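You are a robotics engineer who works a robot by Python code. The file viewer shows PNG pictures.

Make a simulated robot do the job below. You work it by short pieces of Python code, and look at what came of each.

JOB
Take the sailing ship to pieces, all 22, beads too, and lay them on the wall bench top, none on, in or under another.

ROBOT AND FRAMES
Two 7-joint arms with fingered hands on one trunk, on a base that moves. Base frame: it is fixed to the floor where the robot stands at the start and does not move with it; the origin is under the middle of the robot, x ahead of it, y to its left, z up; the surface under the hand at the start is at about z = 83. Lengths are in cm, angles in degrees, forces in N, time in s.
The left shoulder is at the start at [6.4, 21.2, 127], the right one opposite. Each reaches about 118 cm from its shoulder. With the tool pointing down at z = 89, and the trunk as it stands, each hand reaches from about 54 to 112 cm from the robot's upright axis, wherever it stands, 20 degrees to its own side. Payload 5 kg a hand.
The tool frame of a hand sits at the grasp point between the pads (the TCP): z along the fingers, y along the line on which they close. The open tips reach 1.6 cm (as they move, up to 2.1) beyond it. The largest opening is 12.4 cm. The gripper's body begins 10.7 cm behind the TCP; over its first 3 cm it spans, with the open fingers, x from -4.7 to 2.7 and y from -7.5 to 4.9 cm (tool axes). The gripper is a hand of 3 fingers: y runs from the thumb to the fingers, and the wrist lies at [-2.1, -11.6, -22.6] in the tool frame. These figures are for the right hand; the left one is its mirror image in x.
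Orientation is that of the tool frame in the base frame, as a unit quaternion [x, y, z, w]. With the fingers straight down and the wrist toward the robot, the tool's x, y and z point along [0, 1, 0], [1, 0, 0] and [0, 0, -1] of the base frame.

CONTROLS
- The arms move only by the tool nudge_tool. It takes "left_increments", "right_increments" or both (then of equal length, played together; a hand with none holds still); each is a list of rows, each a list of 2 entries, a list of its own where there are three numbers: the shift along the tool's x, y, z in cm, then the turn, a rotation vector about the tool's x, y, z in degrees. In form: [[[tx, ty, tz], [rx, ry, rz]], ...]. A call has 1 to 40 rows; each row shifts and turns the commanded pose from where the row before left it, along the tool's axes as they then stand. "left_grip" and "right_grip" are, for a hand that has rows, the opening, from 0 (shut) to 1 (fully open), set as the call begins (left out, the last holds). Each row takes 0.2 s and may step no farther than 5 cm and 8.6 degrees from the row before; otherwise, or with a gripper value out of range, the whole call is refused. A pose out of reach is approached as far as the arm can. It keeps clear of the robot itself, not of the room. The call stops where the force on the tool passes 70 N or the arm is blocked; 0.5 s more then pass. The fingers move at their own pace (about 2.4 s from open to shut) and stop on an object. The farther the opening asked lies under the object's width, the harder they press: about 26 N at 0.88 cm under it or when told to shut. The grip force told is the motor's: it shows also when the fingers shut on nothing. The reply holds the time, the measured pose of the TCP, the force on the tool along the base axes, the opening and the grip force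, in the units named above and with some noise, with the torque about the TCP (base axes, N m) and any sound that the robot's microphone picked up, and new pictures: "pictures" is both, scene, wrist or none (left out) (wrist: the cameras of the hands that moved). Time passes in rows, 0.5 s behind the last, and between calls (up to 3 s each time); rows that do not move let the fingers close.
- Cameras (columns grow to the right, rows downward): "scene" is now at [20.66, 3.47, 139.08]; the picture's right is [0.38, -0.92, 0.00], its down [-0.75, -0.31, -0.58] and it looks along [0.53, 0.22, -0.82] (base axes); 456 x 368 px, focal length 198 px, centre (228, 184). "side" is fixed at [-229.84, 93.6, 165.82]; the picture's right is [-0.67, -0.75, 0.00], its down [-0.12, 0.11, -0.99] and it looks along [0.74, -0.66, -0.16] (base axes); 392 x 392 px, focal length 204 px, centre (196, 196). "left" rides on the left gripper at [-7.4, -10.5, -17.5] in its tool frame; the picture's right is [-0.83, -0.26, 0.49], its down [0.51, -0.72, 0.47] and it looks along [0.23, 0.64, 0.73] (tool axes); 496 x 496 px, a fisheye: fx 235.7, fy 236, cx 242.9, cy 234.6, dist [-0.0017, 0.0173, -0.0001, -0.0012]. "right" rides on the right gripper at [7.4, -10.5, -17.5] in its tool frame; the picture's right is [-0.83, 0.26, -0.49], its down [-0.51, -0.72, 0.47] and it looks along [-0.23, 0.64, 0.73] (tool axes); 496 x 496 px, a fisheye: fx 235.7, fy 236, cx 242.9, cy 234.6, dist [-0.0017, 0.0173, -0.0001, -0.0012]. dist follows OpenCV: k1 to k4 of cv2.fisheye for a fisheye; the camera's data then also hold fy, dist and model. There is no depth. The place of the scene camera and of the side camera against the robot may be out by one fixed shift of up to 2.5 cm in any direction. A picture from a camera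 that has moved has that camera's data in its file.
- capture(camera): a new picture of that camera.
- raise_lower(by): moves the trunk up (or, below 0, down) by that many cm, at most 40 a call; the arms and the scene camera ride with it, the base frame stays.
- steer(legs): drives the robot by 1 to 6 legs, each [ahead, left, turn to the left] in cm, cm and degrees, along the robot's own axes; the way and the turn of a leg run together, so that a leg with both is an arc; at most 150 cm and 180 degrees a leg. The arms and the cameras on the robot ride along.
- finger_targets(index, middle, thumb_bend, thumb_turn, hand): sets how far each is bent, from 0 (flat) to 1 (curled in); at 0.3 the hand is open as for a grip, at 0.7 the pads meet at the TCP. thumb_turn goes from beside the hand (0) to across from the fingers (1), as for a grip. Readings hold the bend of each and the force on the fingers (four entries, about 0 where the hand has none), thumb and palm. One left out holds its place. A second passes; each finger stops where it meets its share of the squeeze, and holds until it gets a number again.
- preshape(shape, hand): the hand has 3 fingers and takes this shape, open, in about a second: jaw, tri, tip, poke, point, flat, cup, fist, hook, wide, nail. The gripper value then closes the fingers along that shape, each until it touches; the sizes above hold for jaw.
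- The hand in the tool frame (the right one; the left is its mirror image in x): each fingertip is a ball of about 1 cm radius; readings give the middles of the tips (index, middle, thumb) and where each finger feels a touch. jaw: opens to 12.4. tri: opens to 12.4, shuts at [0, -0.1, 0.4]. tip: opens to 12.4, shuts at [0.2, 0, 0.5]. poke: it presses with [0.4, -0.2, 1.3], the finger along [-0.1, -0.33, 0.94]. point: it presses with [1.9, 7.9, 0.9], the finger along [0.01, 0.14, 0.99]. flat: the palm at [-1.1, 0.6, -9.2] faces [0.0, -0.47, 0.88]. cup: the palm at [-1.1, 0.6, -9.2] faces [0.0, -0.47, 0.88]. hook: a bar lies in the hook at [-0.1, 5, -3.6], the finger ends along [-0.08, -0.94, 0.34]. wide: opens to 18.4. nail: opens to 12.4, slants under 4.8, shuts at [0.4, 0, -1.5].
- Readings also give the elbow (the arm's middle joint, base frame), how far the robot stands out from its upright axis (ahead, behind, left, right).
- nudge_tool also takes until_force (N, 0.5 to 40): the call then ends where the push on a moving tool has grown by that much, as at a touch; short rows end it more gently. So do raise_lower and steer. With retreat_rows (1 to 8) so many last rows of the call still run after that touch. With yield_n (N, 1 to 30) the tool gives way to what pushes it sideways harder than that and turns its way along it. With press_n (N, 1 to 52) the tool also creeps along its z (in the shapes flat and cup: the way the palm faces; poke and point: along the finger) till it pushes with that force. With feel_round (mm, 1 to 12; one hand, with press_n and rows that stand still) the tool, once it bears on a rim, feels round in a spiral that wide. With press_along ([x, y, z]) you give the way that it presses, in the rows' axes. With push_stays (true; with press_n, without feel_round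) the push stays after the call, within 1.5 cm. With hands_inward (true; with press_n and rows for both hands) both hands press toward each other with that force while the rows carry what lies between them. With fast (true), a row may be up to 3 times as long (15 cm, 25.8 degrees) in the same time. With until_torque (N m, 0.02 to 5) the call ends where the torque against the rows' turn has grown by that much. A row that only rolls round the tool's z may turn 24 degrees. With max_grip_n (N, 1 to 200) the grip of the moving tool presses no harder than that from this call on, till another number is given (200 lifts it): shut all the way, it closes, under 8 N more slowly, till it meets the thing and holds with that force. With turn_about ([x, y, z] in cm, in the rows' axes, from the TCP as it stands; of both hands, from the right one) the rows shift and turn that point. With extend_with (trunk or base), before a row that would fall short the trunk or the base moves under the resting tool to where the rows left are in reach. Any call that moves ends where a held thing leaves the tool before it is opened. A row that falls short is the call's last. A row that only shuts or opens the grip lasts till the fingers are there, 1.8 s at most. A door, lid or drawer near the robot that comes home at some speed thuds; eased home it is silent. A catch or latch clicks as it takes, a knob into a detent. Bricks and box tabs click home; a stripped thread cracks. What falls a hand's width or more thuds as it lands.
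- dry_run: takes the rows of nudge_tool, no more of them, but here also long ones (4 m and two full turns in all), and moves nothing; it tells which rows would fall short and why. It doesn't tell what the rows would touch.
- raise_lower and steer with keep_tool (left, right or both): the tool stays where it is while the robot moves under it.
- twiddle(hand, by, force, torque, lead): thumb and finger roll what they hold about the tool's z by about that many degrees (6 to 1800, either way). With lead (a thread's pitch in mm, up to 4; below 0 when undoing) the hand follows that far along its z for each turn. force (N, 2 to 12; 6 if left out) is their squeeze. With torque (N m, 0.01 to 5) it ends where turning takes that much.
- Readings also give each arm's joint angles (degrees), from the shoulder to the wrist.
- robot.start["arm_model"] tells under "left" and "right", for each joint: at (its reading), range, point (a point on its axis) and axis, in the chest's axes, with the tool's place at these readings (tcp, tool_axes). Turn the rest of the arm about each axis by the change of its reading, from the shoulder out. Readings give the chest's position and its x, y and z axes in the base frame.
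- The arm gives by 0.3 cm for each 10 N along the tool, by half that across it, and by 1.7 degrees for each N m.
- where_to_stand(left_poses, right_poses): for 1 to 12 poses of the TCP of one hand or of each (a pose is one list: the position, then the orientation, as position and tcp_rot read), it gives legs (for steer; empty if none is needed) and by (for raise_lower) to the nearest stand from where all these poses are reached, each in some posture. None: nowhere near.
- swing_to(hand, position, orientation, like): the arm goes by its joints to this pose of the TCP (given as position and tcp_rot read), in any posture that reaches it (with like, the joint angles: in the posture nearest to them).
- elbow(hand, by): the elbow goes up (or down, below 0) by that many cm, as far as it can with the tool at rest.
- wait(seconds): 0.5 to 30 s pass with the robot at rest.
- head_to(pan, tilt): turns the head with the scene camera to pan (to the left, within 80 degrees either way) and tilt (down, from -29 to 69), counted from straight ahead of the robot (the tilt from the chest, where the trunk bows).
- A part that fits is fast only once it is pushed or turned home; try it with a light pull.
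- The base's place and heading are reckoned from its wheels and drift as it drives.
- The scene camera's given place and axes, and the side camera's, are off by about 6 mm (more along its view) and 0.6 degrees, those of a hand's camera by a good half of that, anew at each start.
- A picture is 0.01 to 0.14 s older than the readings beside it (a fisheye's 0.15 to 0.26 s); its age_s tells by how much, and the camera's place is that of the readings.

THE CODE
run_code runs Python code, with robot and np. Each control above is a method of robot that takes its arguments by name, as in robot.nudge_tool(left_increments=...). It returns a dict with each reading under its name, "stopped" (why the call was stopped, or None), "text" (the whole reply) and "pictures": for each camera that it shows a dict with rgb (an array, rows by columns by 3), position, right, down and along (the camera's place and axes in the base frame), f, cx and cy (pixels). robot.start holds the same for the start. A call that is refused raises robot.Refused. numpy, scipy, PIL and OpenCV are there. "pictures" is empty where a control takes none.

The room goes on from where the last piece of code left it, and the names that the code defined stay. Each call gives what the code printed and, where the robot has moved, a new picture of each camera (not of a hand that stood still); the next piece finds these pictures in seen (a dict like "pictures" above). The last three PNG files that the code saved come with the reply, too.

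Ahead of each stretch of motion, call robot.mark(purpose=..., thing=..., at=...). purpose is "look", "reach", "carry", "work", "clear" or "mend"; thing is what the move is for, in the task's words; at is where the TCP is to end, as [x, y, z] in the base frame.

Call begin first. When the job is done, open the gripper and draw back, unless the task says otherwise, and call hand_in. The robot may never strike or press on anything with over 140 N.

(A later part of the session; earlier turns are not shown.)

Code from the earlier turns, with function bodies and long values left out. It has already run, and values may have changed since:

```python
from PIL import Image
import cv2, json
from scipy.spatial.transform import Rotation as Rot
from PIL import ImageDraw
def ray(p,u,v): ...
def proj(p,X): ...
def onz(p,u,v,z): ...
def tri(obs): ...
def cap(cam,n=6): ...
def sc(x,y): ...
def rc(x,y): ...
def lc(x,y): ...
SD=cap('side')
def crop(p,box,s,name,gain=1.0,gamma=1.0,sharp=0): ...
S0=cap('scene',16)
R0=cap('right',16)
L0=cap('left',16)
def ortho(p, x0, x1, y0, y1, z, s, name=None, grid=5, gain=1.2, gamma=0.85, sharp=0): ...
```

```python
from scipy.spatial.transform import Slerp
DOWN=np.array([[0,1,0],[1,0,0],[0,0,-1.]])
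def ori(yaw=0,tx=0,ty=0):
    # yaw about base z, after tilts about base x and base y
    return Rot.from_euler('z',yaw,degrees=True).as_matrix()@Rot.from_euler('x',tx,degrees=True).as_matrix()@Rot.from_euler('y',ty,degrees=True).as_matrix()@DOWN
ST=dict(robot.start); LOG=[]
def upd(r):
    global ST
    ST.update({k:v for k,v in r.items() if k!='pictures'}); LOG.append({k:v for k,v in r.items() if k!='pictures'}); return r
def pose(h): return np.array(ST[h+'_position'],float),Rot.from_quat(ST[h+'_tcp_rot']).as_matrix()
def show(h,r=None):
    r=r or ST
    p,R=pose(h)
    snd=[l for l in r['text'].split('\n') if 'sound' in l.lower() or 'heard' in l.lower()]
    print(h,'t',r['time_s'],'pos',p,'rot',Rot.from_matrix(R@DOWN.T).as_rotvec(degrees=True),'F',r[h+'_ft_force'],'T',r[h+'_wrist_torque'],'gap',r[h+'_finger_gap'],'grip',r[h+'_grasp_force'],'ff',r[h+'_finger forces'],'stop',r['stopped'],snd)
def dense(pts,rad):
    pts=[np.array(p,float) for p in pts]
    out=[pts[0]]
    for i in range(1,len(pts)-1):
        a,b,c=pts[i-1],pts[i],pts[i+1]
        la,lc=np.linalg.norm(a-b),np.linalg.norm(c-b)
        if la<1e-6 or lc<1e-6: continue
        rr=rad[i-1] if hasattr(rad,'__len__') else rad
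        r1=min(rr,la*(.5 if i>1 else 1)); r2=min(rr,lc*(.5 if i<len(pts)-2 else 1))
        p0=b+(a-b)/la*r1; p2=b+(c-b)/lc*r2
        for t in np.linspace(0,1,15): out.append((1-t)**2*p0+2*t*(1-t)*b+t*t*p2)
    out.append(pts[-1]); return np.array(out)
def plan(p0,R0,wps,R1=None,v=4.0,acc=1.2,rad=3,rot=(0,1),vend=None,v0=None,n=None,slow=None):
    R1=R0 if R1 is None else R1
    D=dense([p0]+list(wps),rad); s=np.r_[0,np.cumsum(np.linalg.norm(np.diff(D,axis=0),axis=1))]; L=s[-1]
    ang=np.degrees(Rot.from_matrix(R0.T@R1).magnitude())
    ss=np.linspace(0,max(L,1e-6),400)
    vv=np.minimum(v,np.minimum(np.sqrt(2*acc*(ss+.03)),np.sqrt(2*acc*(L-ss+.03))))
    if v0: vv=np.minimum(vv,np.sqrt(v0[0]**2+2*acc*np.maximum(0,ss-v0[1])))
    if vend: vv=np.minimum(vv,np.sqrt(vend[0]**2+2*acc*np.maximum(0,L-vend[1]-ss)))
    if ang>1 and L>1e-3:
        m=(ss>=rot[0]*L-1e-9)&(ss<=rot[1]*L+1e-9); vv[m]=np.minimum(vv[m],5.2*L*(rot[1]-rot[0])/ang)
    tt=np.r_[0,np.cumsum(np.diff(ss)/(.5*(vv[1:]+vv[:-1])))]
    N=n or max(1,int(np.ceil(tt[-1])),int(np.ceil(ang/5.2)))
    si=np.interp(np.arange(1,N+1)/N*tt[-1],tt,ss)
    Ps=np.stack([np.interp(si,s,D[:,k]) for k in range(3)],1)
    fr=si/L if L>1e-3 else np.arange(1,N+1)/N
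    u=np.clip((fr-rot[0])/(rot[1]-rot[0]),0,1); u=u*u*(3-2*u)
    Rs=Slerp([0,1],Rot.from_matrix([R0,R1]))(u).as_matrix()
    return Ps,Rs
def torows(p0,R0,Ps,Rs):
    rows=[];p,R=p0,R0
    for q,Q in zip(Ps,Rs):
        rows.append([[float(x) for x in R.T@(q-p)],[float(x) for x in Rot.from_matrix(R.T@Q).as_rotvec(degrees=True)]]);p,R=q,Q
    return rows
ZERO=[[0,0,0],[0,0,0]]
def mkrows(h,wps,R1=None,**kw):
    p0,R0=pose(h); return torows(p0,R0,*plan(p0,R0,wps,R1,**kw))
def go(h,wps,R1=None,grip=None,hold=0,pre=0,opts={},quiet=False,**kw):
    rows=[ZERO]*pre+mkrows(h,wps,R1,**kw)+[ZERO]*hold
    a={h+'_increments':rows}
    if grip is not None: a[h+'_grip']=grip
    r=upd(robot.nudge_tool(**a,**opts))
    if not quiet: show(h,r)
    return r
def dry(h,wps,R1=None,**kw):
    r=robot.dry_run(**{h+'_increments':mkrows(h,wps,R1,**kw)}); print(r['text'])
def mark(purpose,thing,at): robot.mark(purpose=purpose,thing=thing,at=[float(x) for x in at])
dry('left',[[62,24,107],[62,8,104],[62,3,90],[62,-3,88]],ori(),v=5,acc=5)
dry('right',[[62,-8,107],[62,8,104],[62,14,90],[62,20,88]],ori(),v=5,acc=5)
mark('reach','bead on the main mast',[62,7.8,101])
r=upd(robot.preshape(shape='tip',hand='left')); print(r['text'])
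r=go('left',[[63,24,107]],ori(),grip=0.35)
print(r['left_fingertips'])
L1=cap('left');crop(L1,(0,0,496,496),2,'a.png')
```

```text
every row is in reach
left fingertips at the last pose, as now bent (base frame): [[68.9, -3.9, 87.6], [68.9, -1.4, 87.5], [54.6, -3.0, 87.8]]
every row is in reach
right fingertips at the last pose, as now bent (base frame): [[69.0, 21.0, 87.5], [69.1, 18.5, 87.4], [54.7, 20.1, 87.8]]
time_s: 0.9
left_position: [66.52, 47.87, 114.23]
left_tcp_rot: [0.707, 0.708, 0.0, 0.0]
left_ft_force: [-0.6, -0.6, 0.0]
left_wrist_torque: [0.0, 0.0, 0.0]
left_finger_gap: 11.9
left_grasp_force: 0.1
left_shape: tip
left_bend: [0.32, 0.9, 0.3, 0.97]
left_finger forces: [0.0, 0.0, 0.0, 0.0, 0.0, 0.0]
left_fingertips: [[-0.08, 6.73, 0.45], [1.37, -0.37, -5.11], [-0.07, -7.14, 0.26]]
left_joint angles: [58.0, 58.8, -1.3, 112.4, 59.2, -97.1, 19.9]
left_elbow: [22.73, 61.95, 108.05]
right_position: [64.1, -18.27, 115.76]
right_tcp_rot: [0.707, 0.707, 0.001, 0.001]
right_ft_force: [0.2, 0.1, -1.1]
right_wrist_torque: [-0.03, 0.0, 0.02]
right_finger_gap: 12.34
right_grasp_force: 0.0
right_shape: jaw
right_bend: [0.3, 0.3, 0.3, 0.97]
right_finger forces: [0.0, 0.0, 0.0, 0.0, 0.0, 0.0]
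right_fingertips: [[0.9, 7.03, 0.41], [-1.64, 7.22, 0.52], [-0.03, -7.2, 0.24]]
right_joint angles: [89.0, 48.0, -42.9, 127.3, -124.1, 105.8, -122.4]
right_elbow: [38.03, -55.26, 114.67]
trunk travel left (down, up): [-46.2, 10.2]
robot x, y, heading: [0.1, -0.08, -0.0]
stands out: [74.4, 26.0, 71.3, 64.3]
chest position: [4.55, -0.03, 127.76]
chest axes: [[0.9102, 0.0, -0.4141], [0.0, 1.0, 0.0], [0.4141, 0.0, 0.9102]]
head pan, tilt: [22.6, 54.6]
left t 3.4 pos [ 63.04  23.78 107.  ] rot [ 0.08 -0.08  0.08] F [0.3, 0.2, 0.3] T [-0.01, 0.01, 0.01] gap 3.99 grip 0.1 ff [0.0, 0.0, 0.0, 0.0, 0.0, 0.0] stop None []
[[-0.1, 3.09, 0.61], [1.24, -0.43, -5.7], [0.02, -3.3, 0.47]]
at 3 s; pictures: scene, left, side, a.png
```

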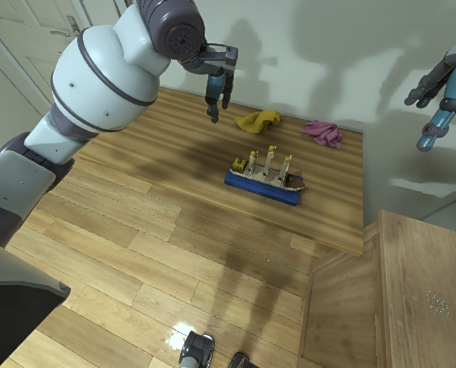

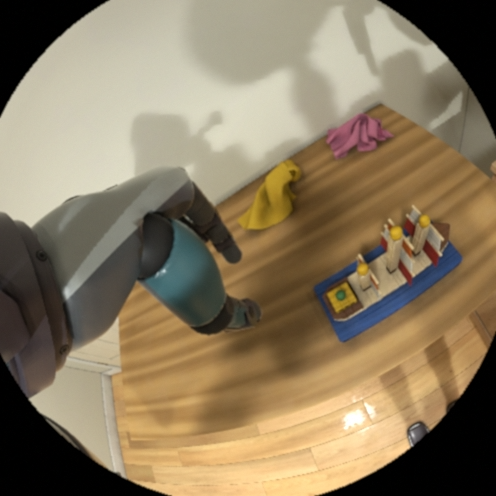

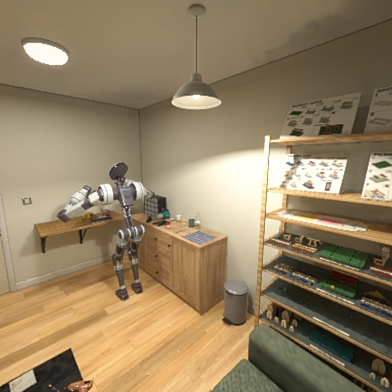

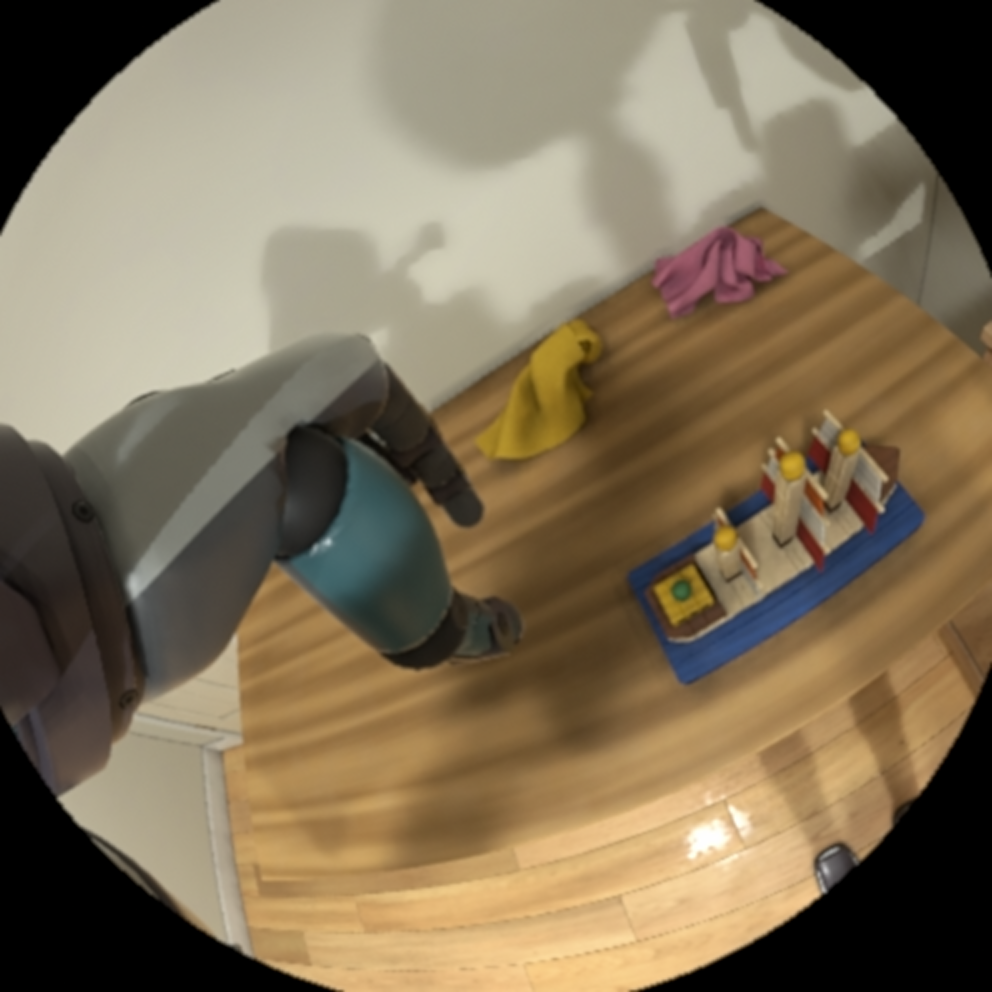

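```python
L1=cap('left',16);S1=cap('scene',10);R1=cap('right',10)
crop(L1,(305,195,470,350),7,'a.png',1.2,.85,1.2)
def blob(p,X,col,r=9,dbg=False):
    u,v=proj(p,X); a=np.asarray(p['rgb'],np.float32); x0,y0=int(u)-r,int(v)-r
    s=6; b=cv2.resize(a[y0:y0+2*r+1,x0:x0+2*r+1],None,fx=s,fy=s,interpolation=cv2.INTER_CUBIC)
    R_,G_,B_=b[...,0],b[...,1],b[...,2]; t=R_+G_+B_+1e-6
    if col=='y': m=(B_/t<0.155)&(G_/R_>0.72)
    else: m=(G_>R_*1.1)&(G_>B_)
    n,lab,st,cen=cv2.connectedComponentsWithStats(m.astype(np.uint8))
    if n<2: return None
    c=np.array([(u-x0+.5)*s,(v-y0+.5)*s]); i=1+np.argmax(st[1:,4]/(1+np.sum((cen[1:]-c)**2,1)/(3*s)**2))
    uv=(cen[i]+.5)/s-.5+[x0,y0]; rad=np.sqrt(st[i,4]/np.pi)/s
    return uv[0],uv[1],rad*np.linalg.norm(X-p['position'])/p['f']
BE={'main':(np.array([61.8,7.8,100.5]),'y'),'fore':(np.array([61.9,2.84,98.1]),'y'),'miz':(np.array([62.15,13,96]),'y'),'gs':(np.array([62.1,17,91.2]),'g'),'gb':(np.array([62,-.2,90.4]),'g')}
for k,(X,c) in BE.items():
    o=[]
    for nm,p in (('S',S1),('R',R1),('L1',L1),('L0',L0)):
        if nm=='L0' and k not in('miz','gs'): continue
        if nm=='L1' and k=='gb': continue
        b=blob(p,X,c)
        if b: o.append((p,b[0],b[1])); print('  ',k,nm,np.array(b),proj(p,X))
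    print(k,tri(o))
tips=np.array(ST['left_fingertips']);p,R=pose('left');T=p+tips@R.T
im=crop(L1,(180,200,300,350),7,None,1.3,.8,1);d=ImageDraw.Draw(im)
for t in T:
    u,v=(proj(L1,t)+.5-[180,200])*7; rr=7*235.7*1/np.linalg.norm(t-L1['position']); d.ellipse([u-rr,v-rr,u+rr,v+rr],outline='red')
im.save('b.png')
crop(S1,(170,30,320,215),6,'c.png',1.3,.8,.5)
```

```text
main S [271.93 148.86   0.59] [270.75 147.7 ]
   main R [ 36.38 234.99   0.77] [ 36.46 234.52]
   main L1 [395.64 232.51   0.73] [398.1  236.14]
main (array([ 61.99,   7.67, 100.31]), array([0.33, 0.29, 0.38]))
   fore S [286.92 159.58   0.44] [286.55 158.54]
   fore R [ 64.39 259.08   0.67] [ 63.52 258.8 ]
   fore L1 [423.82 220.29   0.77] [427.19 223.69]
fore (array([62.27,  2.75, 97.66]), array([0.22, 0.25, 0.39]))
   miz S [252.83 152.27   0.8 ] [251.63 153.13]
   miz R [ 19.98 231.28   1.09] [ 23.3 229.8]
   miz L1 [362.64 268.47   0.7 ] [360.33 272.68]
   miz L0 [485.   224.22   0.85] [486.89 225.37]
miz (array([62.15, 12.89, 96.31]), array([0.24, 0.67, 0.42, 0.51]))
   gs S [239.31 160.1    0.69] [238.45 160.24]
   gs R [ 14.36 233.01   0.69] [ 16.39 231.79]
   gs L1 [340.33 294.89   0.65] [338.21 298.29]
   gs L0 [462.73 250.52   0.69] [464.13 251.31]
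gs (array([62.13, 16.86, 91.3 ]), array([0.14, 0.55, 0.42, 0.38]))
   gb S [290.21 178.23   0.91] [290.34 178.18]
   gb R [ 84.31 283.92   0.87] [ 84.17 284.29]
gb (array([62.09, -0.17, 90.27]), array([0.02, 0.02]))
at 3 s; pictures: a.png, b.png, c.png
```

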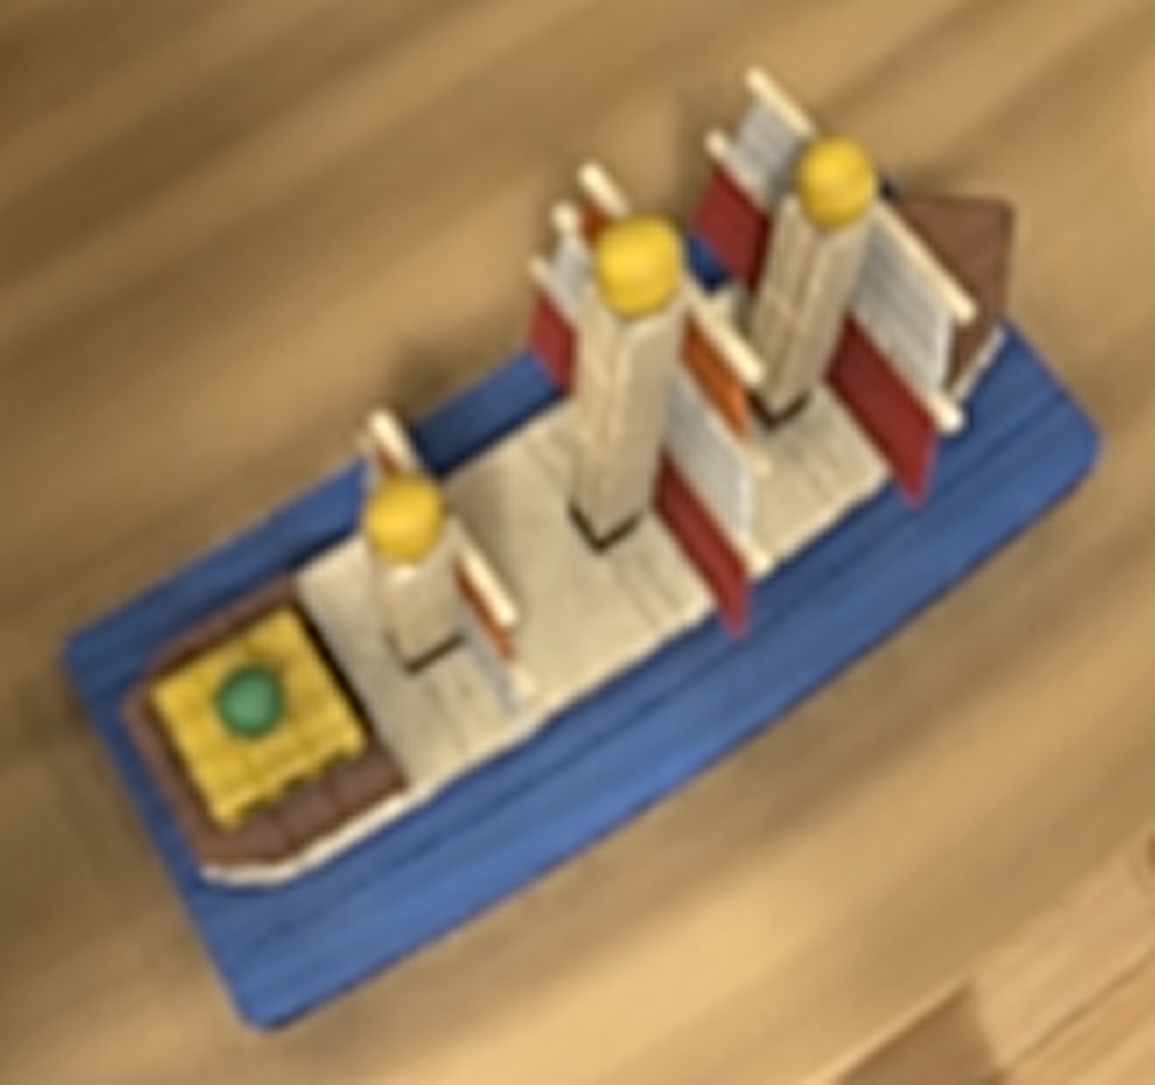

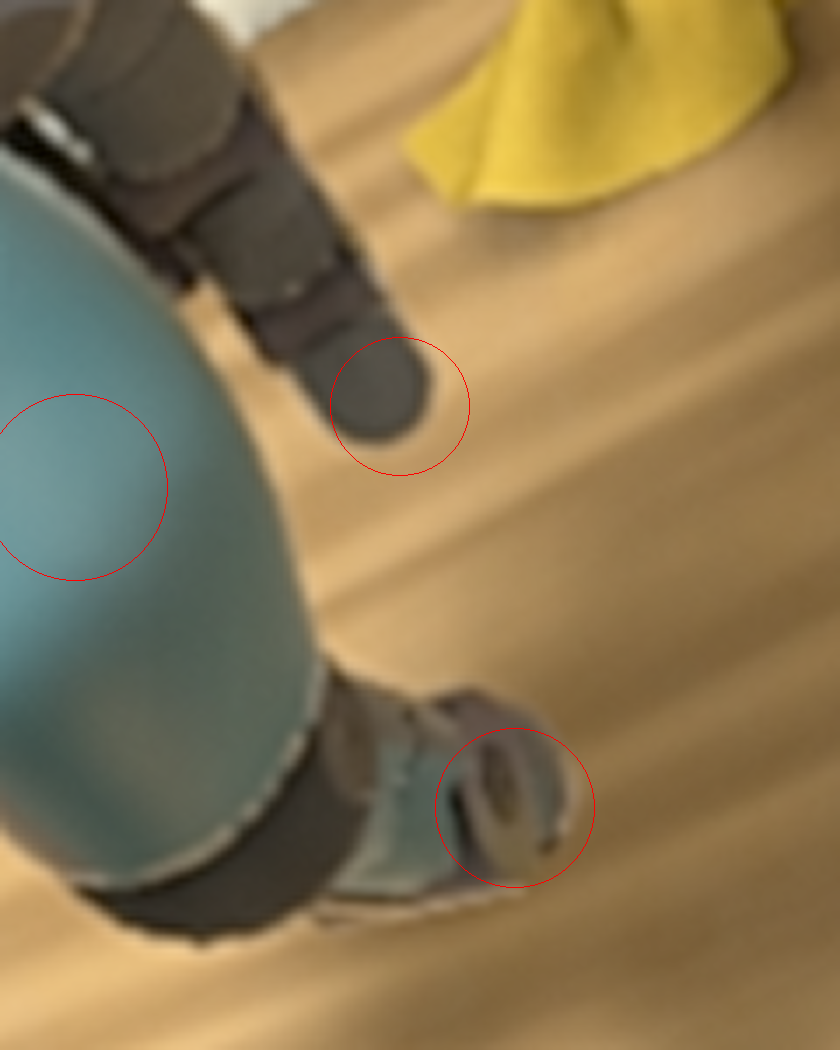

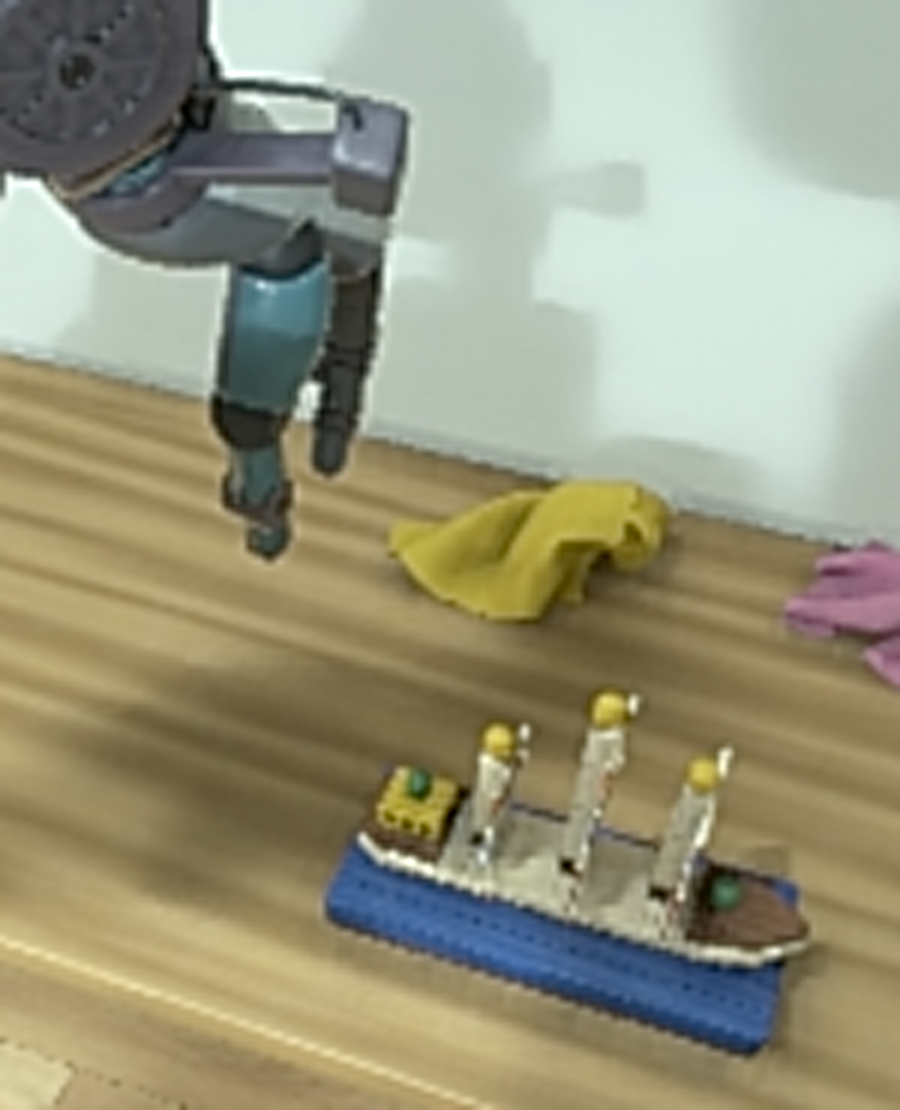

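```python
r=go('left',[[62.2,10,106.5],[62,7.7,104]],ori(),grip=0.33)
print(r['left_fingertips'])
L2=cap('left',12);S2=cap('scene',8);R2=cap('right',8)
TIP={'L1':T.copy()}
def tipsw(h):
    p,R=pose(h); return p+np.array(ST[h+'_fingertips'])@R.T
TIP['L2']=tipsw('left')
crop(L2,(200,230,380,400),6,'a.png',1.2,.85,1.2)
crop(R2,(0,130,130,335),5,'b.png',1.3,.8,1)
crop(S2,(210,70,330,215),7,'c.png',1.3,.8,.5)
```

```text
left t 5.4 pos [ 61.8    8.01 103.95] rot [0.   0.   0.08] F [-0.1, -0.1, 0.4] T [-0.03, -0.01, -0.01] gap 3.99 grip 0.0 ff [0.0, 0.0, 0.0, 0.1, 0.1, 0.0] stop None []
[[-0.1, 3.09, 0.61], [1.24, -0.43, -5.7], [0.04, -3.15, 0.36]]
at 5 s; pictures: scene, left, side, a.png, b.png, c.png
```

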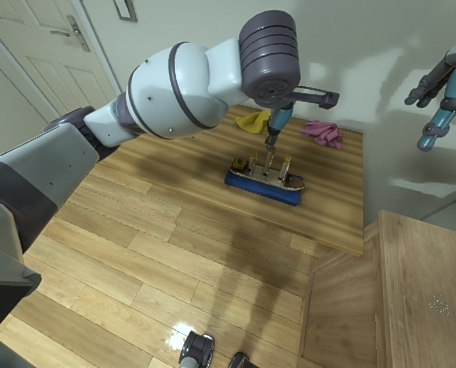

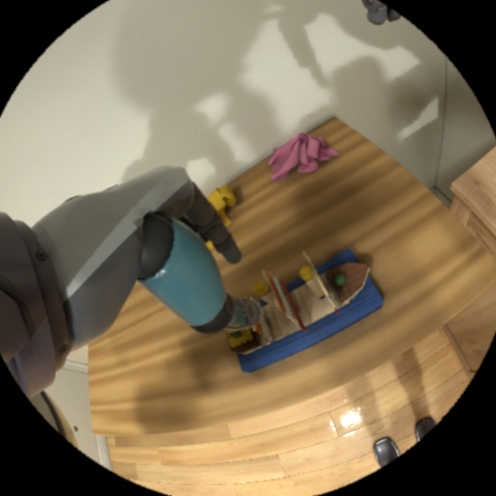

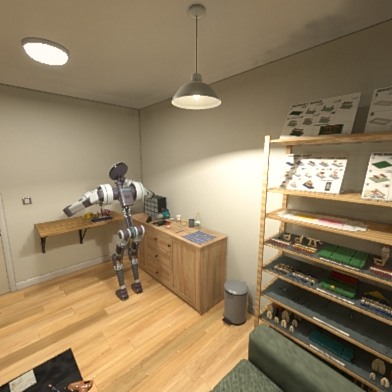

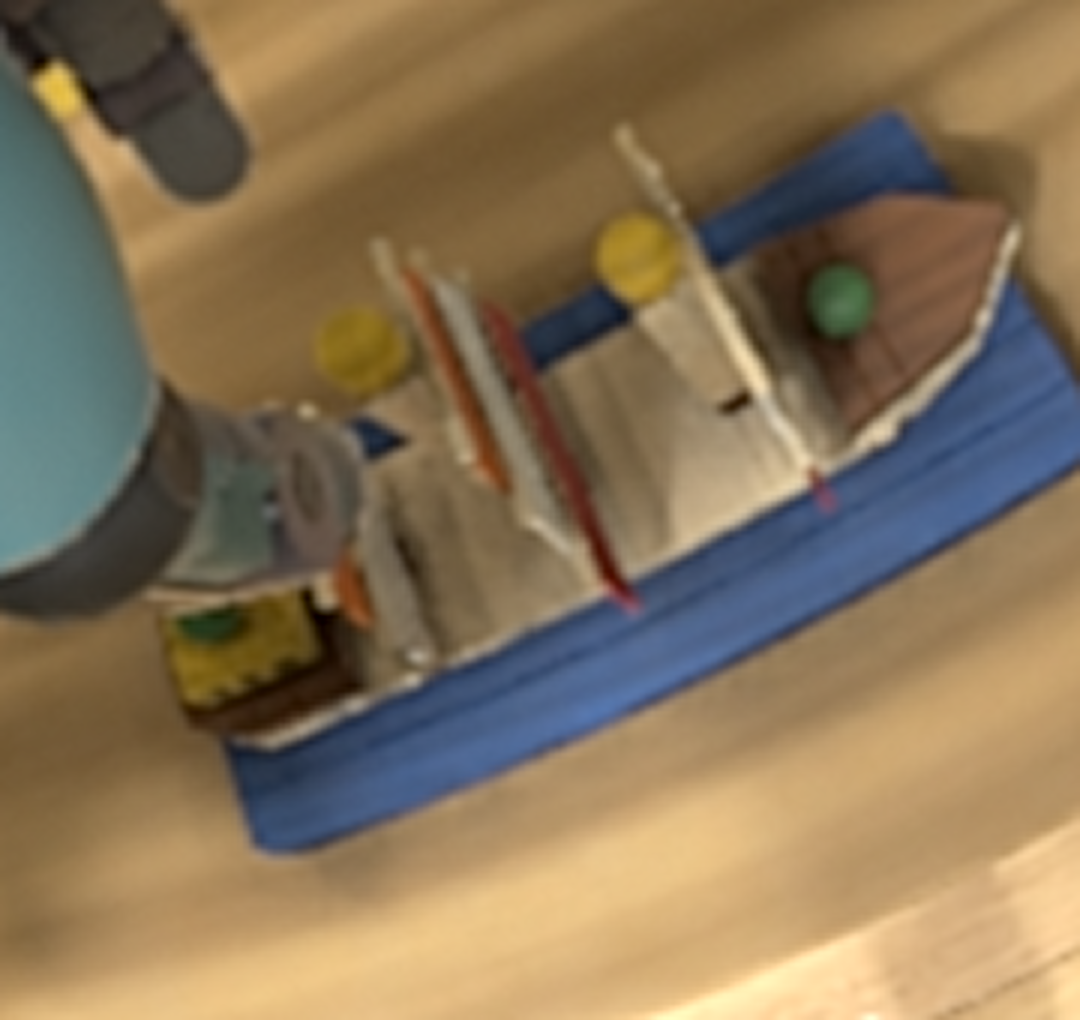

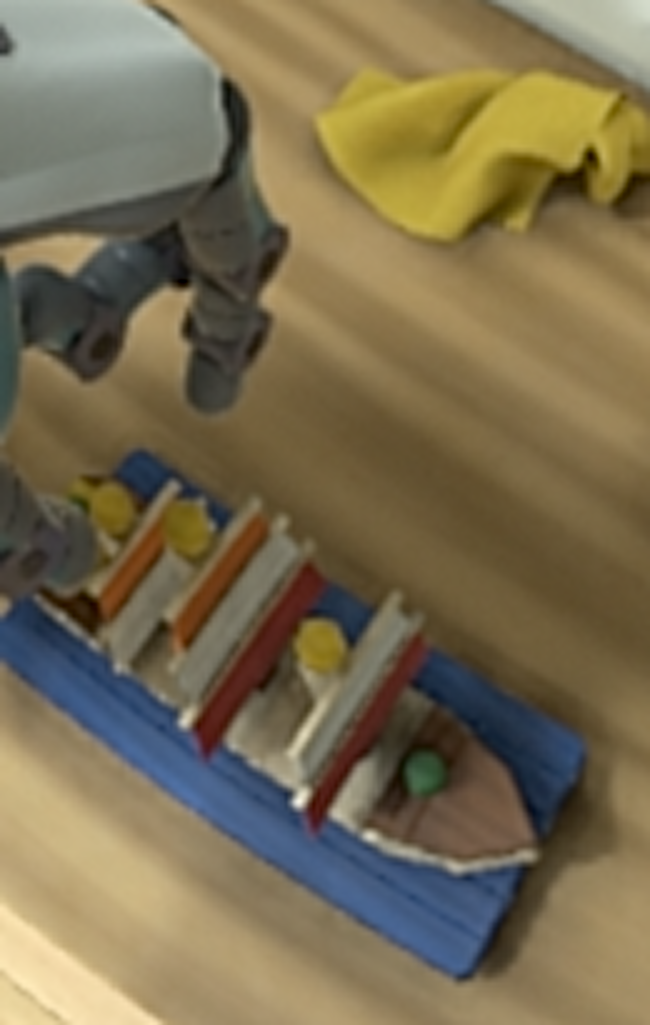

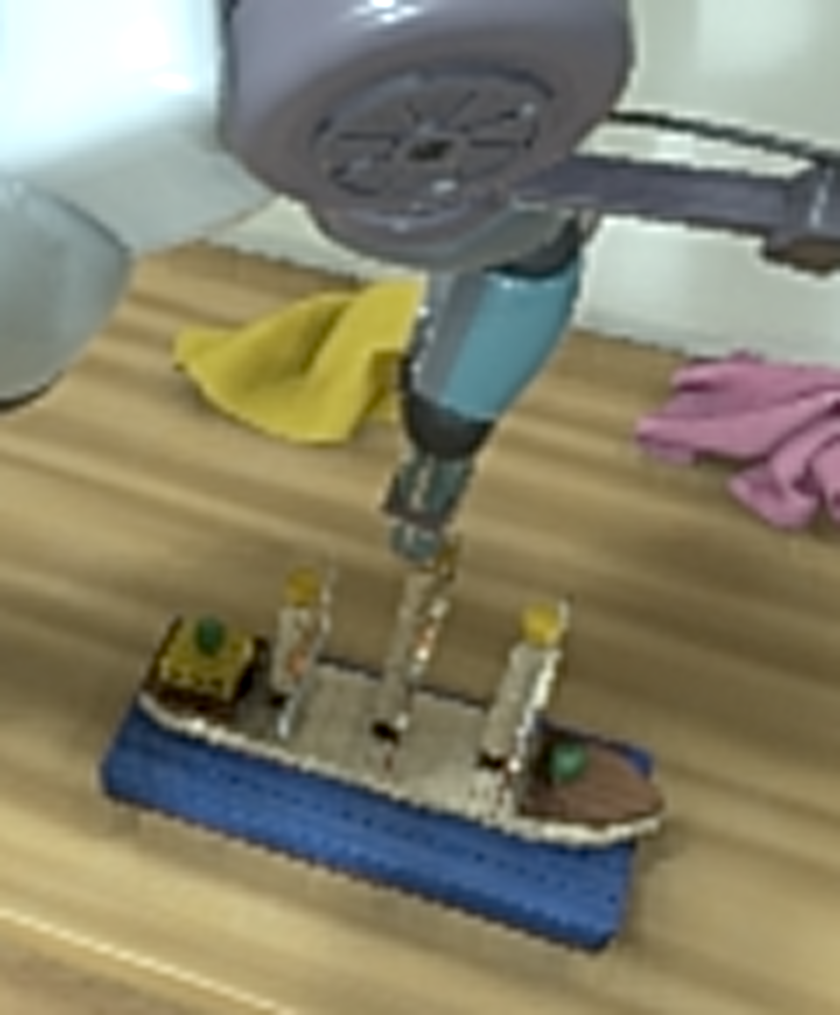

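```python
from scipy.optimize import least_squares
VIEW={'S0':(S0,'scene'),'S1':(S1,'scene'),'S2':(S2,'scene'),'R0':(R0,'right'),'R2':(R2,'right'),'L0':(L0,'left'),'L1':(L1,'left'),'L2':(L2,'left')}
OBS=[];KNOWN={}
def add(view,box,s,**pts):
    for k,(x,y) in pts.items(): OBS.append((view,k,box[0]+x/s-.5,box[1]+y/s-.5))
add('L1',(305,195),7,main=(640,263),fore=(836,180),miz=(405,518),gs=(250,702),bow=(1012,205),m3f=(590,172),m3n=(757,374),f2f=(756,75),f2n=(968,310),f1n=(957,420),f1f=(714,140),z2f=(378,418),z2n=(512,617))
add('L1',(180,200),7,i1=(368,382))
add('L2',(200,230),6,main=(362,350),fore=(640,257),gb=(841,300),bow=(1012,212),f2f=(622,130),m3f=(380,245),m3n=(467,458),i2=(196,148))
add('R0',(0,205),8,main=(297,243),fore=(513,433),miz=(178,214),gs=(121,228),gb=(680,637),m3f=(405,197),m3n=(270,385),f2f=(633,350),f2n=(475,608),f1f=(670,385),f1n=(480,685),z2f=(277,175),z2n=(150,340),bow=(860,750))
add('R2',(0,130),5,i2=(212,388))
add('L0',(410,180),8,miz=(606,358),gs=(424,567))
add('S0',(215,135),11,main=(622,147),fore=(795,263),miz=(421,202),gs=(274,282),gb=(836,483))
add('S2',(210,70),7,t2=(416,540)); add('S1',(170,30),6,t1=(267,540),i1=(329,456))
KNOWN.update(i1=TIP['L1'][0],t1=TIP['L1'][2],i2=TIP['L2'][0],t2=TIP['L2'][2])
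CAL={c:np.zeros(6) for c in('scene','left','right')}
def corr(p,cam,c=None):
    c=CAL[cam] if c is None else c
    R=np.array([p['right'],p['down'],p['along']],float).T
    U,_,Vt=np.linalg.svd(R);R=U@Vt
    q=dict(p); q['position']=np.array(p['position'])+R@c[:3]
    R2=R@Rot.from_rotvec(c[3:],degrees=True).as_matrix(); q['right'],q['down'],q['along']=R2.T; return q
def ba(verbose=True):
    names=sorted({k for _,k,_,_ in OBS if k not in KNOWN}); 
    X0={k:tri([(VIEW[v][0],u,w) for v,kk,u,w in OBS if kk==k])[0] for k in names}
    cams=['scene','left','right']
    def res(x):
        cs={c:x[6*i:6*i+6] for i,c in enumerate(cams)}; pts=dict(zip(names,x[18:].reshape(-1,3))); pts.update(KNOWN)
        cv={v:corr(p,c,cs[c]) for v,(p,c) in VIEW.items()}
        r=[(proj(cv[v],pts[k])-[u,w])/(1.0 if k in KNOWN else .6) for v,k,u,w in OBS]
        pr=[cs['scene']/[1.2,1.2,1.5,.6,.6,.6],cs['left']/([.3]*3+[.35]*3),cs['right']/([.3]*3+[.35]*3)]
        return np.concatenate(r+pr)
    s=least_squares(res,np.r_[np.zeros(18),np.concatenate([X0[k] for k in names])],loss='soft_l1')
    for i,c in enumerate(cams): CAL[c]=s.x[6*i:6*i+6]
    pts=dict(zip(names,s.x[18:].reshape(-1,3)))
    sd=np.sqrt(np.diag(np.linalg.inv(s.jac.T@s.jac)))[18:].reshape(-1,3)
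    if verbose:
        print(CAL)
        for k,e in zip(names,sd): print(k,pts[k],e)
        rr=s.fun[:2*len(OBS)].reshape(-1,2); print('rms',np.sqrt((rr**2).mean()),[(o[0],o[1],r) for o,r in zip(OBS,rr) if np.abs(r).max()>1.3])
    return pts
PT=ba()
print(ST['text'])
```

```text
{'scene': array([-0.04,  0.16, -0.66, -0.3 ,  0.12, -0.26]), 'left': array([ 0.06,  0.38,  0.03, -0.04,  0.7 , -0.25]), 'right': array([ 0.08,  0.1 ,  0.23, -0.3 ,  0.51, -0.02])}
bow [62.42 -5.36 88.75] [0.23 0.15 0.43]
f1f [66.13  1.78 93.25] [0.21 0.15 0.32]
f1n [58.32  1.54 93.36] [0.18 0.14 0.32]
f2f [65.23  1.78 96.66] [0.19 0.12 0.27]
f2n [59.16  1.5  96.42] [0.17 0.13 0.28]
fore [62.18  2.51 97.57] [0.17 0.12 0.26]
gb [62.36 -0.63 89.51] [0.25 0.14 0.51]
gs [61.97 16.47 90.88] [0.21 0.19 0.32]
m3f [64.34  6.72 98.96] [0.17 0.13 0.24]
m3n [59.75  6.59 98.9 ] [0.16 0.12 0.24]
main [62.05  7.43 99.92] [0.16 0.12 0.22]
miz [62.02 12.43 95.77] [0.19 0.16 0.29]
z2f [64.24 11.63 95.08] [0.19 0.14 0.29]
z2n [59.64 11.48 95.05] [0.17 0.14 0.29]
rms 0.5516851827004546 [('L1', 'gs', array([-2.12,  1.11])), ('L2', 'i2', array([0.4 , 1.78]))]
time_s: 5.4
left_position: [61.8, 8.01, 103.95]
left_tcp_rot: [0.707, 0.708, 0.0, 0.0]
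left_ft_force: [-0.1, -0.1, 0.4]
left_wrist_torque: [-0.03, -0.01, -0.01]
left_finger_gap: 3.99
left_grasp_force: 0.0
left_shape: tip
left_bend: [0.55, 0.93, 0.57, 1.0]
left_finger forces: [0.0, 0.0, 0.0, 0.1, 0.1, 0.0]
left_fingertips: [[-0.1, 3.09, 0.61], [1.24, -0.43, -5.7], [0.04, -3.15, 0.36]]
left_joint angles: [81.0, 38.3, -52.9, 130.4, 40.1, -106.2, 66.2]
left_elbow: [40.41, 48.4, 106.81]
right_position: [64.09, -18.26, 115.77]
right_tcp_rot: [0.707, 0.707, 0.001, 0.001]
right_ft_force: [0.4, 1.0, -0.6]
right_wrist_torque: [0.01, 0.01, -0.02]
right_finger_gap: 12.34
right_grasp_force: 0.0
right_shape: jaw
right_bend: [0.3, 0.3, 0.3, 0.97]
right_finger forces: [0.1, 0.1, 0.1, 0.0, 0.0, 0.0]
right_fingertips: [[0.9, 7.03, 0.41], [-1.64, 7.22, 0.52], [-0.03, -7.2, 0.24]]
right_joint angles: [89.1, 48.0, -42.9, 127.3, -124.0, 105.8, -122.4]
right_elbow: [38.03, -55.26, 114.67]
left joints allow a turn about the tool's z of: [250.0, -90.0]
trunk travel left (down, up): [-46.2, 10.2]
robot x, y, heading: [0.1, -0.08, -0.0]
stands out: [73.6, 26.0, 57.8, 64.3]
chest position: [4.56, -0.02, 127.72]
chest axes: [[0.91, 0.0, -0.4147], [0.0, 1.0, 0.0], [0.4147, 0.0, 0.91]]
head pan, tilt: [22.6, 54.6]
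at 5 s; pictures: none, as the robot has not moved
```

```python
def C(cam,n=8): return corr(cap(cam,n),cam)
mark('reach','bead on the main mast',[62.05,7.55,100.5])
r=go('left',[[62.05,7.55,102],[62.05,7.55,100.5]],ori(),v=1.5,acc=.6,rad=1)
def shut(h,N=6,n=1,grip=0.0):
    r=upd(robot.nudge_tool(**{h+'_increments':[ZERO]*n,h+'_grip':grip},max_grip_n=N)); show(h,r); print('  tips',tipsw(h).round(2).tolist()); return r
def near(p,X,half,s,name,**kw):
    u,v=proj(p,X); box=(int(u)-half,int(v)-half,int(u)+half,int(v)+half); print(name,'box',box[:2],'s',s)
    return crop(p,box,s,name,**{**dict(gain=1.3,gamma=.8,sharp=1.0),**kw})
La=C('left'); near(La,pose('left')[0],60,7,'a.png')
r=shut('left',6)
print(r['text'])
Lb=C('left'); near(Lb,pose('left')[0],60,7,'b.png')
Rb=C('right'); near(Rb,pose('left')[0],50,8,'c.png')
```

```text
left t 6.8 pos [ 62.12   7.36 100.43] rot [-0.08  0.08  0.08] F [-0.5, 0.4, -0.1] T [-0.02, -0.02, 0.0] gap 3.99 grip 0.0 ff [0.0, 0.0, 0.1, 0.1, 0.1, 0.0] stop None []
a.png box (176, 217) s 7
left t 8.7 pos [ 62.12   7.35 100.48] rot [0.   0.   0.08] F [-0.1, -1.1, -0.8] T [-0.01, -0.02, -0.01] gap 0.47 grip 2.7 ff [0.0, 0.0, 0.1, 0.0, 0.0, 0.1] stop None []
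  tips [[62.56, 6.96, 100.05], [61.79, 8.67, 106.99], [60.74, 7.23, 100.13]]
time_s: 8.7
left_position: [62.12, 7.35, 100.48]
left_tcp_rot: [0.707, 0.708, 0.0, 0.0]
left_ft_force: [-0.1, -1.1, -0.8]
left_mean force: [0.08, -0.24, 0.1]
left_wrist_torque: [-0.01, -0.02, -0.01]
left_finger_gap: 0.47
left_grasp_force: 2.7
left_shape: tip
left_bend: [0.71, 0.97, 0.66, 1.0]
left_finger forces: [0.0, 0.0, 0.1, 0.0, 0.0, 0.1]
left_fingertips: [[-0.39, 0.44, 0.43], [1.32, -0.33, -6.51], [-0.12, -1.38, 0.35]]
left_joint angles: [78.7, 38.8, -55.5, 129.7, 36.7, -103.0, 66.7]
left_elbow: [39.56, 49.0, 105.74]
right_position: [64.09, -18.28, 115.76]
right_tcp_rot: [0.707, 0.707, 0.001, 0.001]
right_ft_force: [0.0, -0.7, 0.3]
right_mean force: [-0.18, 0.09, -0.07]
right_wrist_torque: [0.01, 0.02, 0.0]
right_finger_gap: 12.34
right_grasp_force: 0.1
right_shape: jaw
right_bend: [0.3, 0.3, 0.3, 0.97]
right_finger forces: [0.0, 0.1, 0.0, 0.0, 0.0, 0.0]
right_fingertips: [[0.9, 7.03, 0.41], [-1.64, 7.22, 0.52], [-0.03, -7.2, 0.24]]
right_joint angles: [89.0, 48.0, -42.9, 127.3, -124.1, 105.8, -122.4]
right_elbow: [38.03, -55.26, 114.67]
left joints allow a turn about the tool's z of: [250.0, -90.0]
trunk travel left (down, up): [-46.2, 10.2]
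robot x, y, heading: [0.1, -0.08, -0.0]
stands out: [73.6, 26.0, 58.0, 64.3]
chest position: [4.54, -0.04, 127.76]
chest axes: [[0.9103, 0.0, -0.414], [0.0, 1.0, 0.0], [0.414, 0.0, 0.9103]]
head pan, tilt: [22.6, 54.6]
b.png box (176, 217) s 7
c.png box (-14, 182) s 8
at 9 s; pictures: scene, left, side, a.png, b.png, c.png
```

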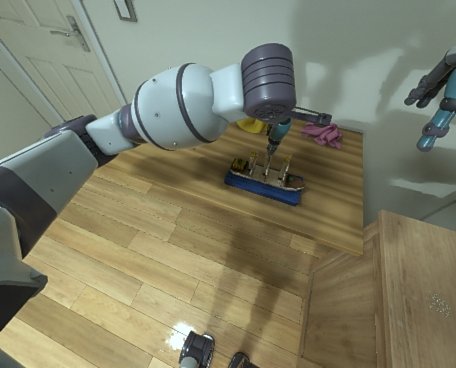

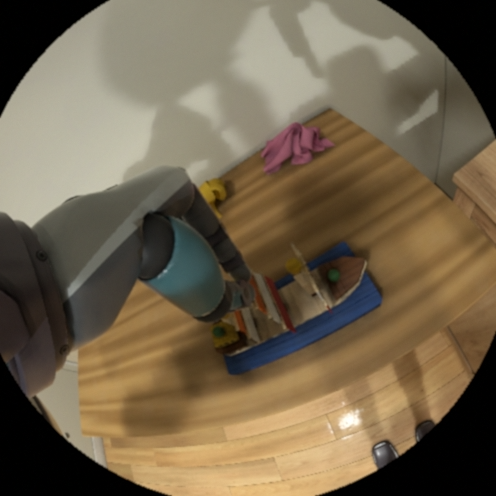

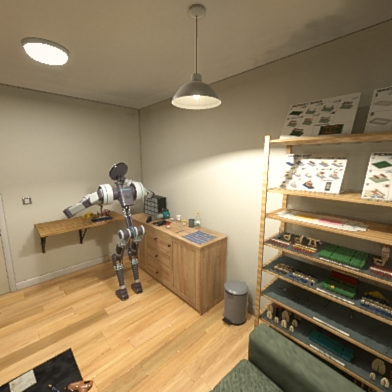

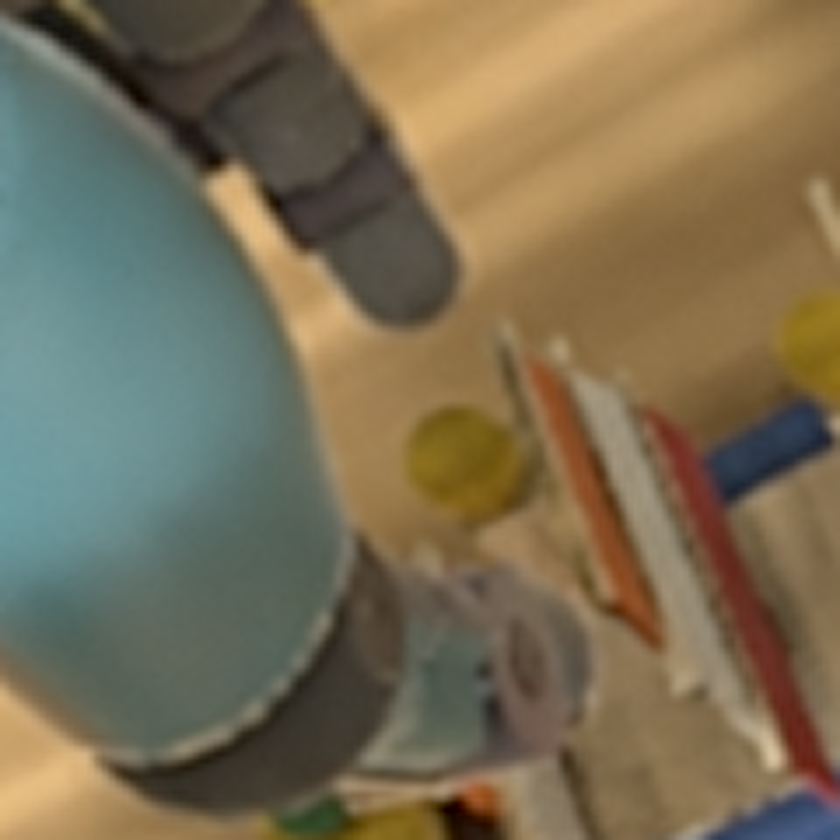

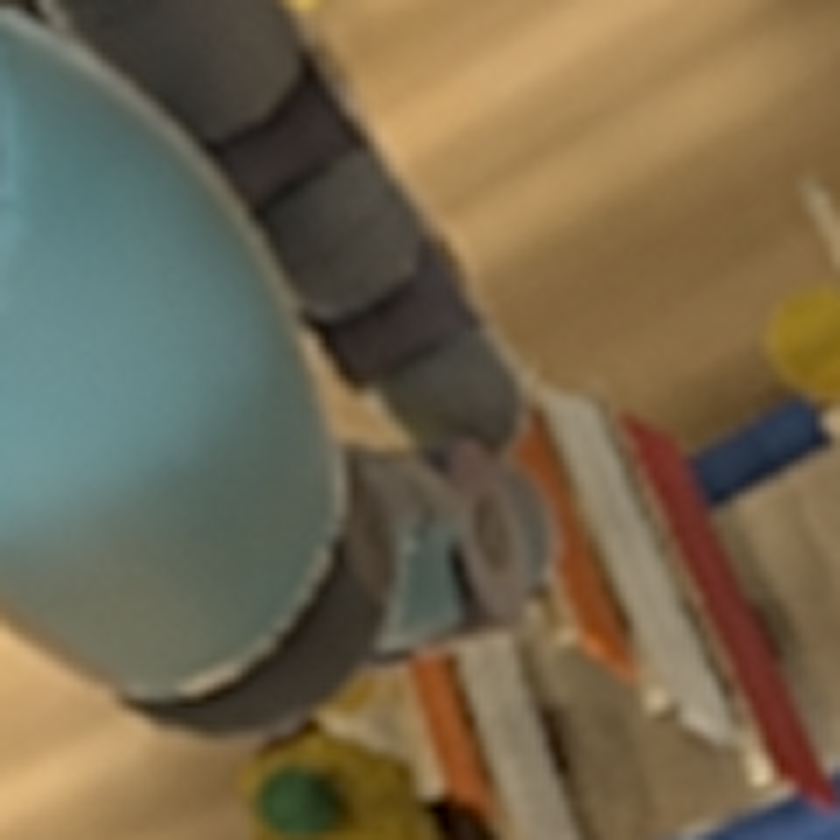

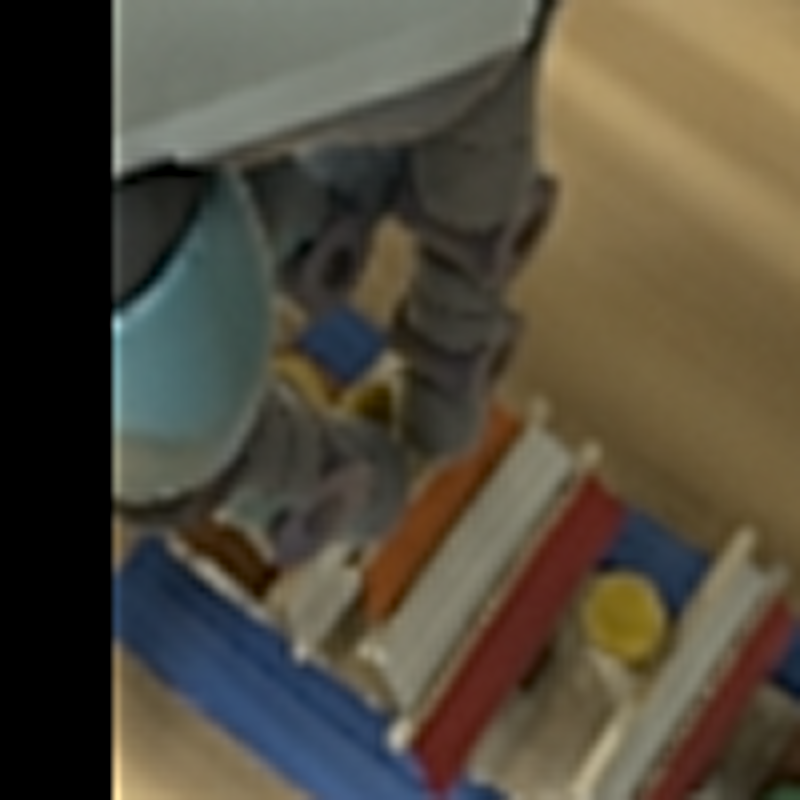

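```python
Lc=C('left',12);Rc=C('right',12);Sc=C('scene',12)
def side(ims,name):
    W=sum(i.width for i in ims);H=max(i.height for i in ims);o=Image.new('RGB',(W,H));x=0
    for i in ims:o.paste(i,(x,0));x+=i.width
    o.save(name)
def marks(im,p,box,s,pts,col='red',r=3):
    d=ImageDraw.Draw(im)
    for X in pts:
        u,v=(proj(p,np.array(X,float))+.5-np.array(box[:2]))*s; d.ellipse([u-r,v-r,u+r,v+r],outline=col)
    return im
bx=(205,225,390,385)
side([marks(crop(q,bx,5,None,1.3,.8,1),q,bx,5,PT.values()) for q in (La,Lc)],'a.png')
bx=(0,190,130,335)
side([marks(crop(q,bx,6,None,1.5,.8,1),q,bx,6,PT.values()) for q in (corr(R0,'right'),Rc)],'b.png')
bx=(215,125,315,215)
side([marks(crop(q,bx,8,None,1.5,.8,.5),q,bx,8,PT.values()) for q in (corr(S0,'scene'),Sc)],'c.png')
```

```text
at 9 s; pictures: a.png, b.png, c.png
```

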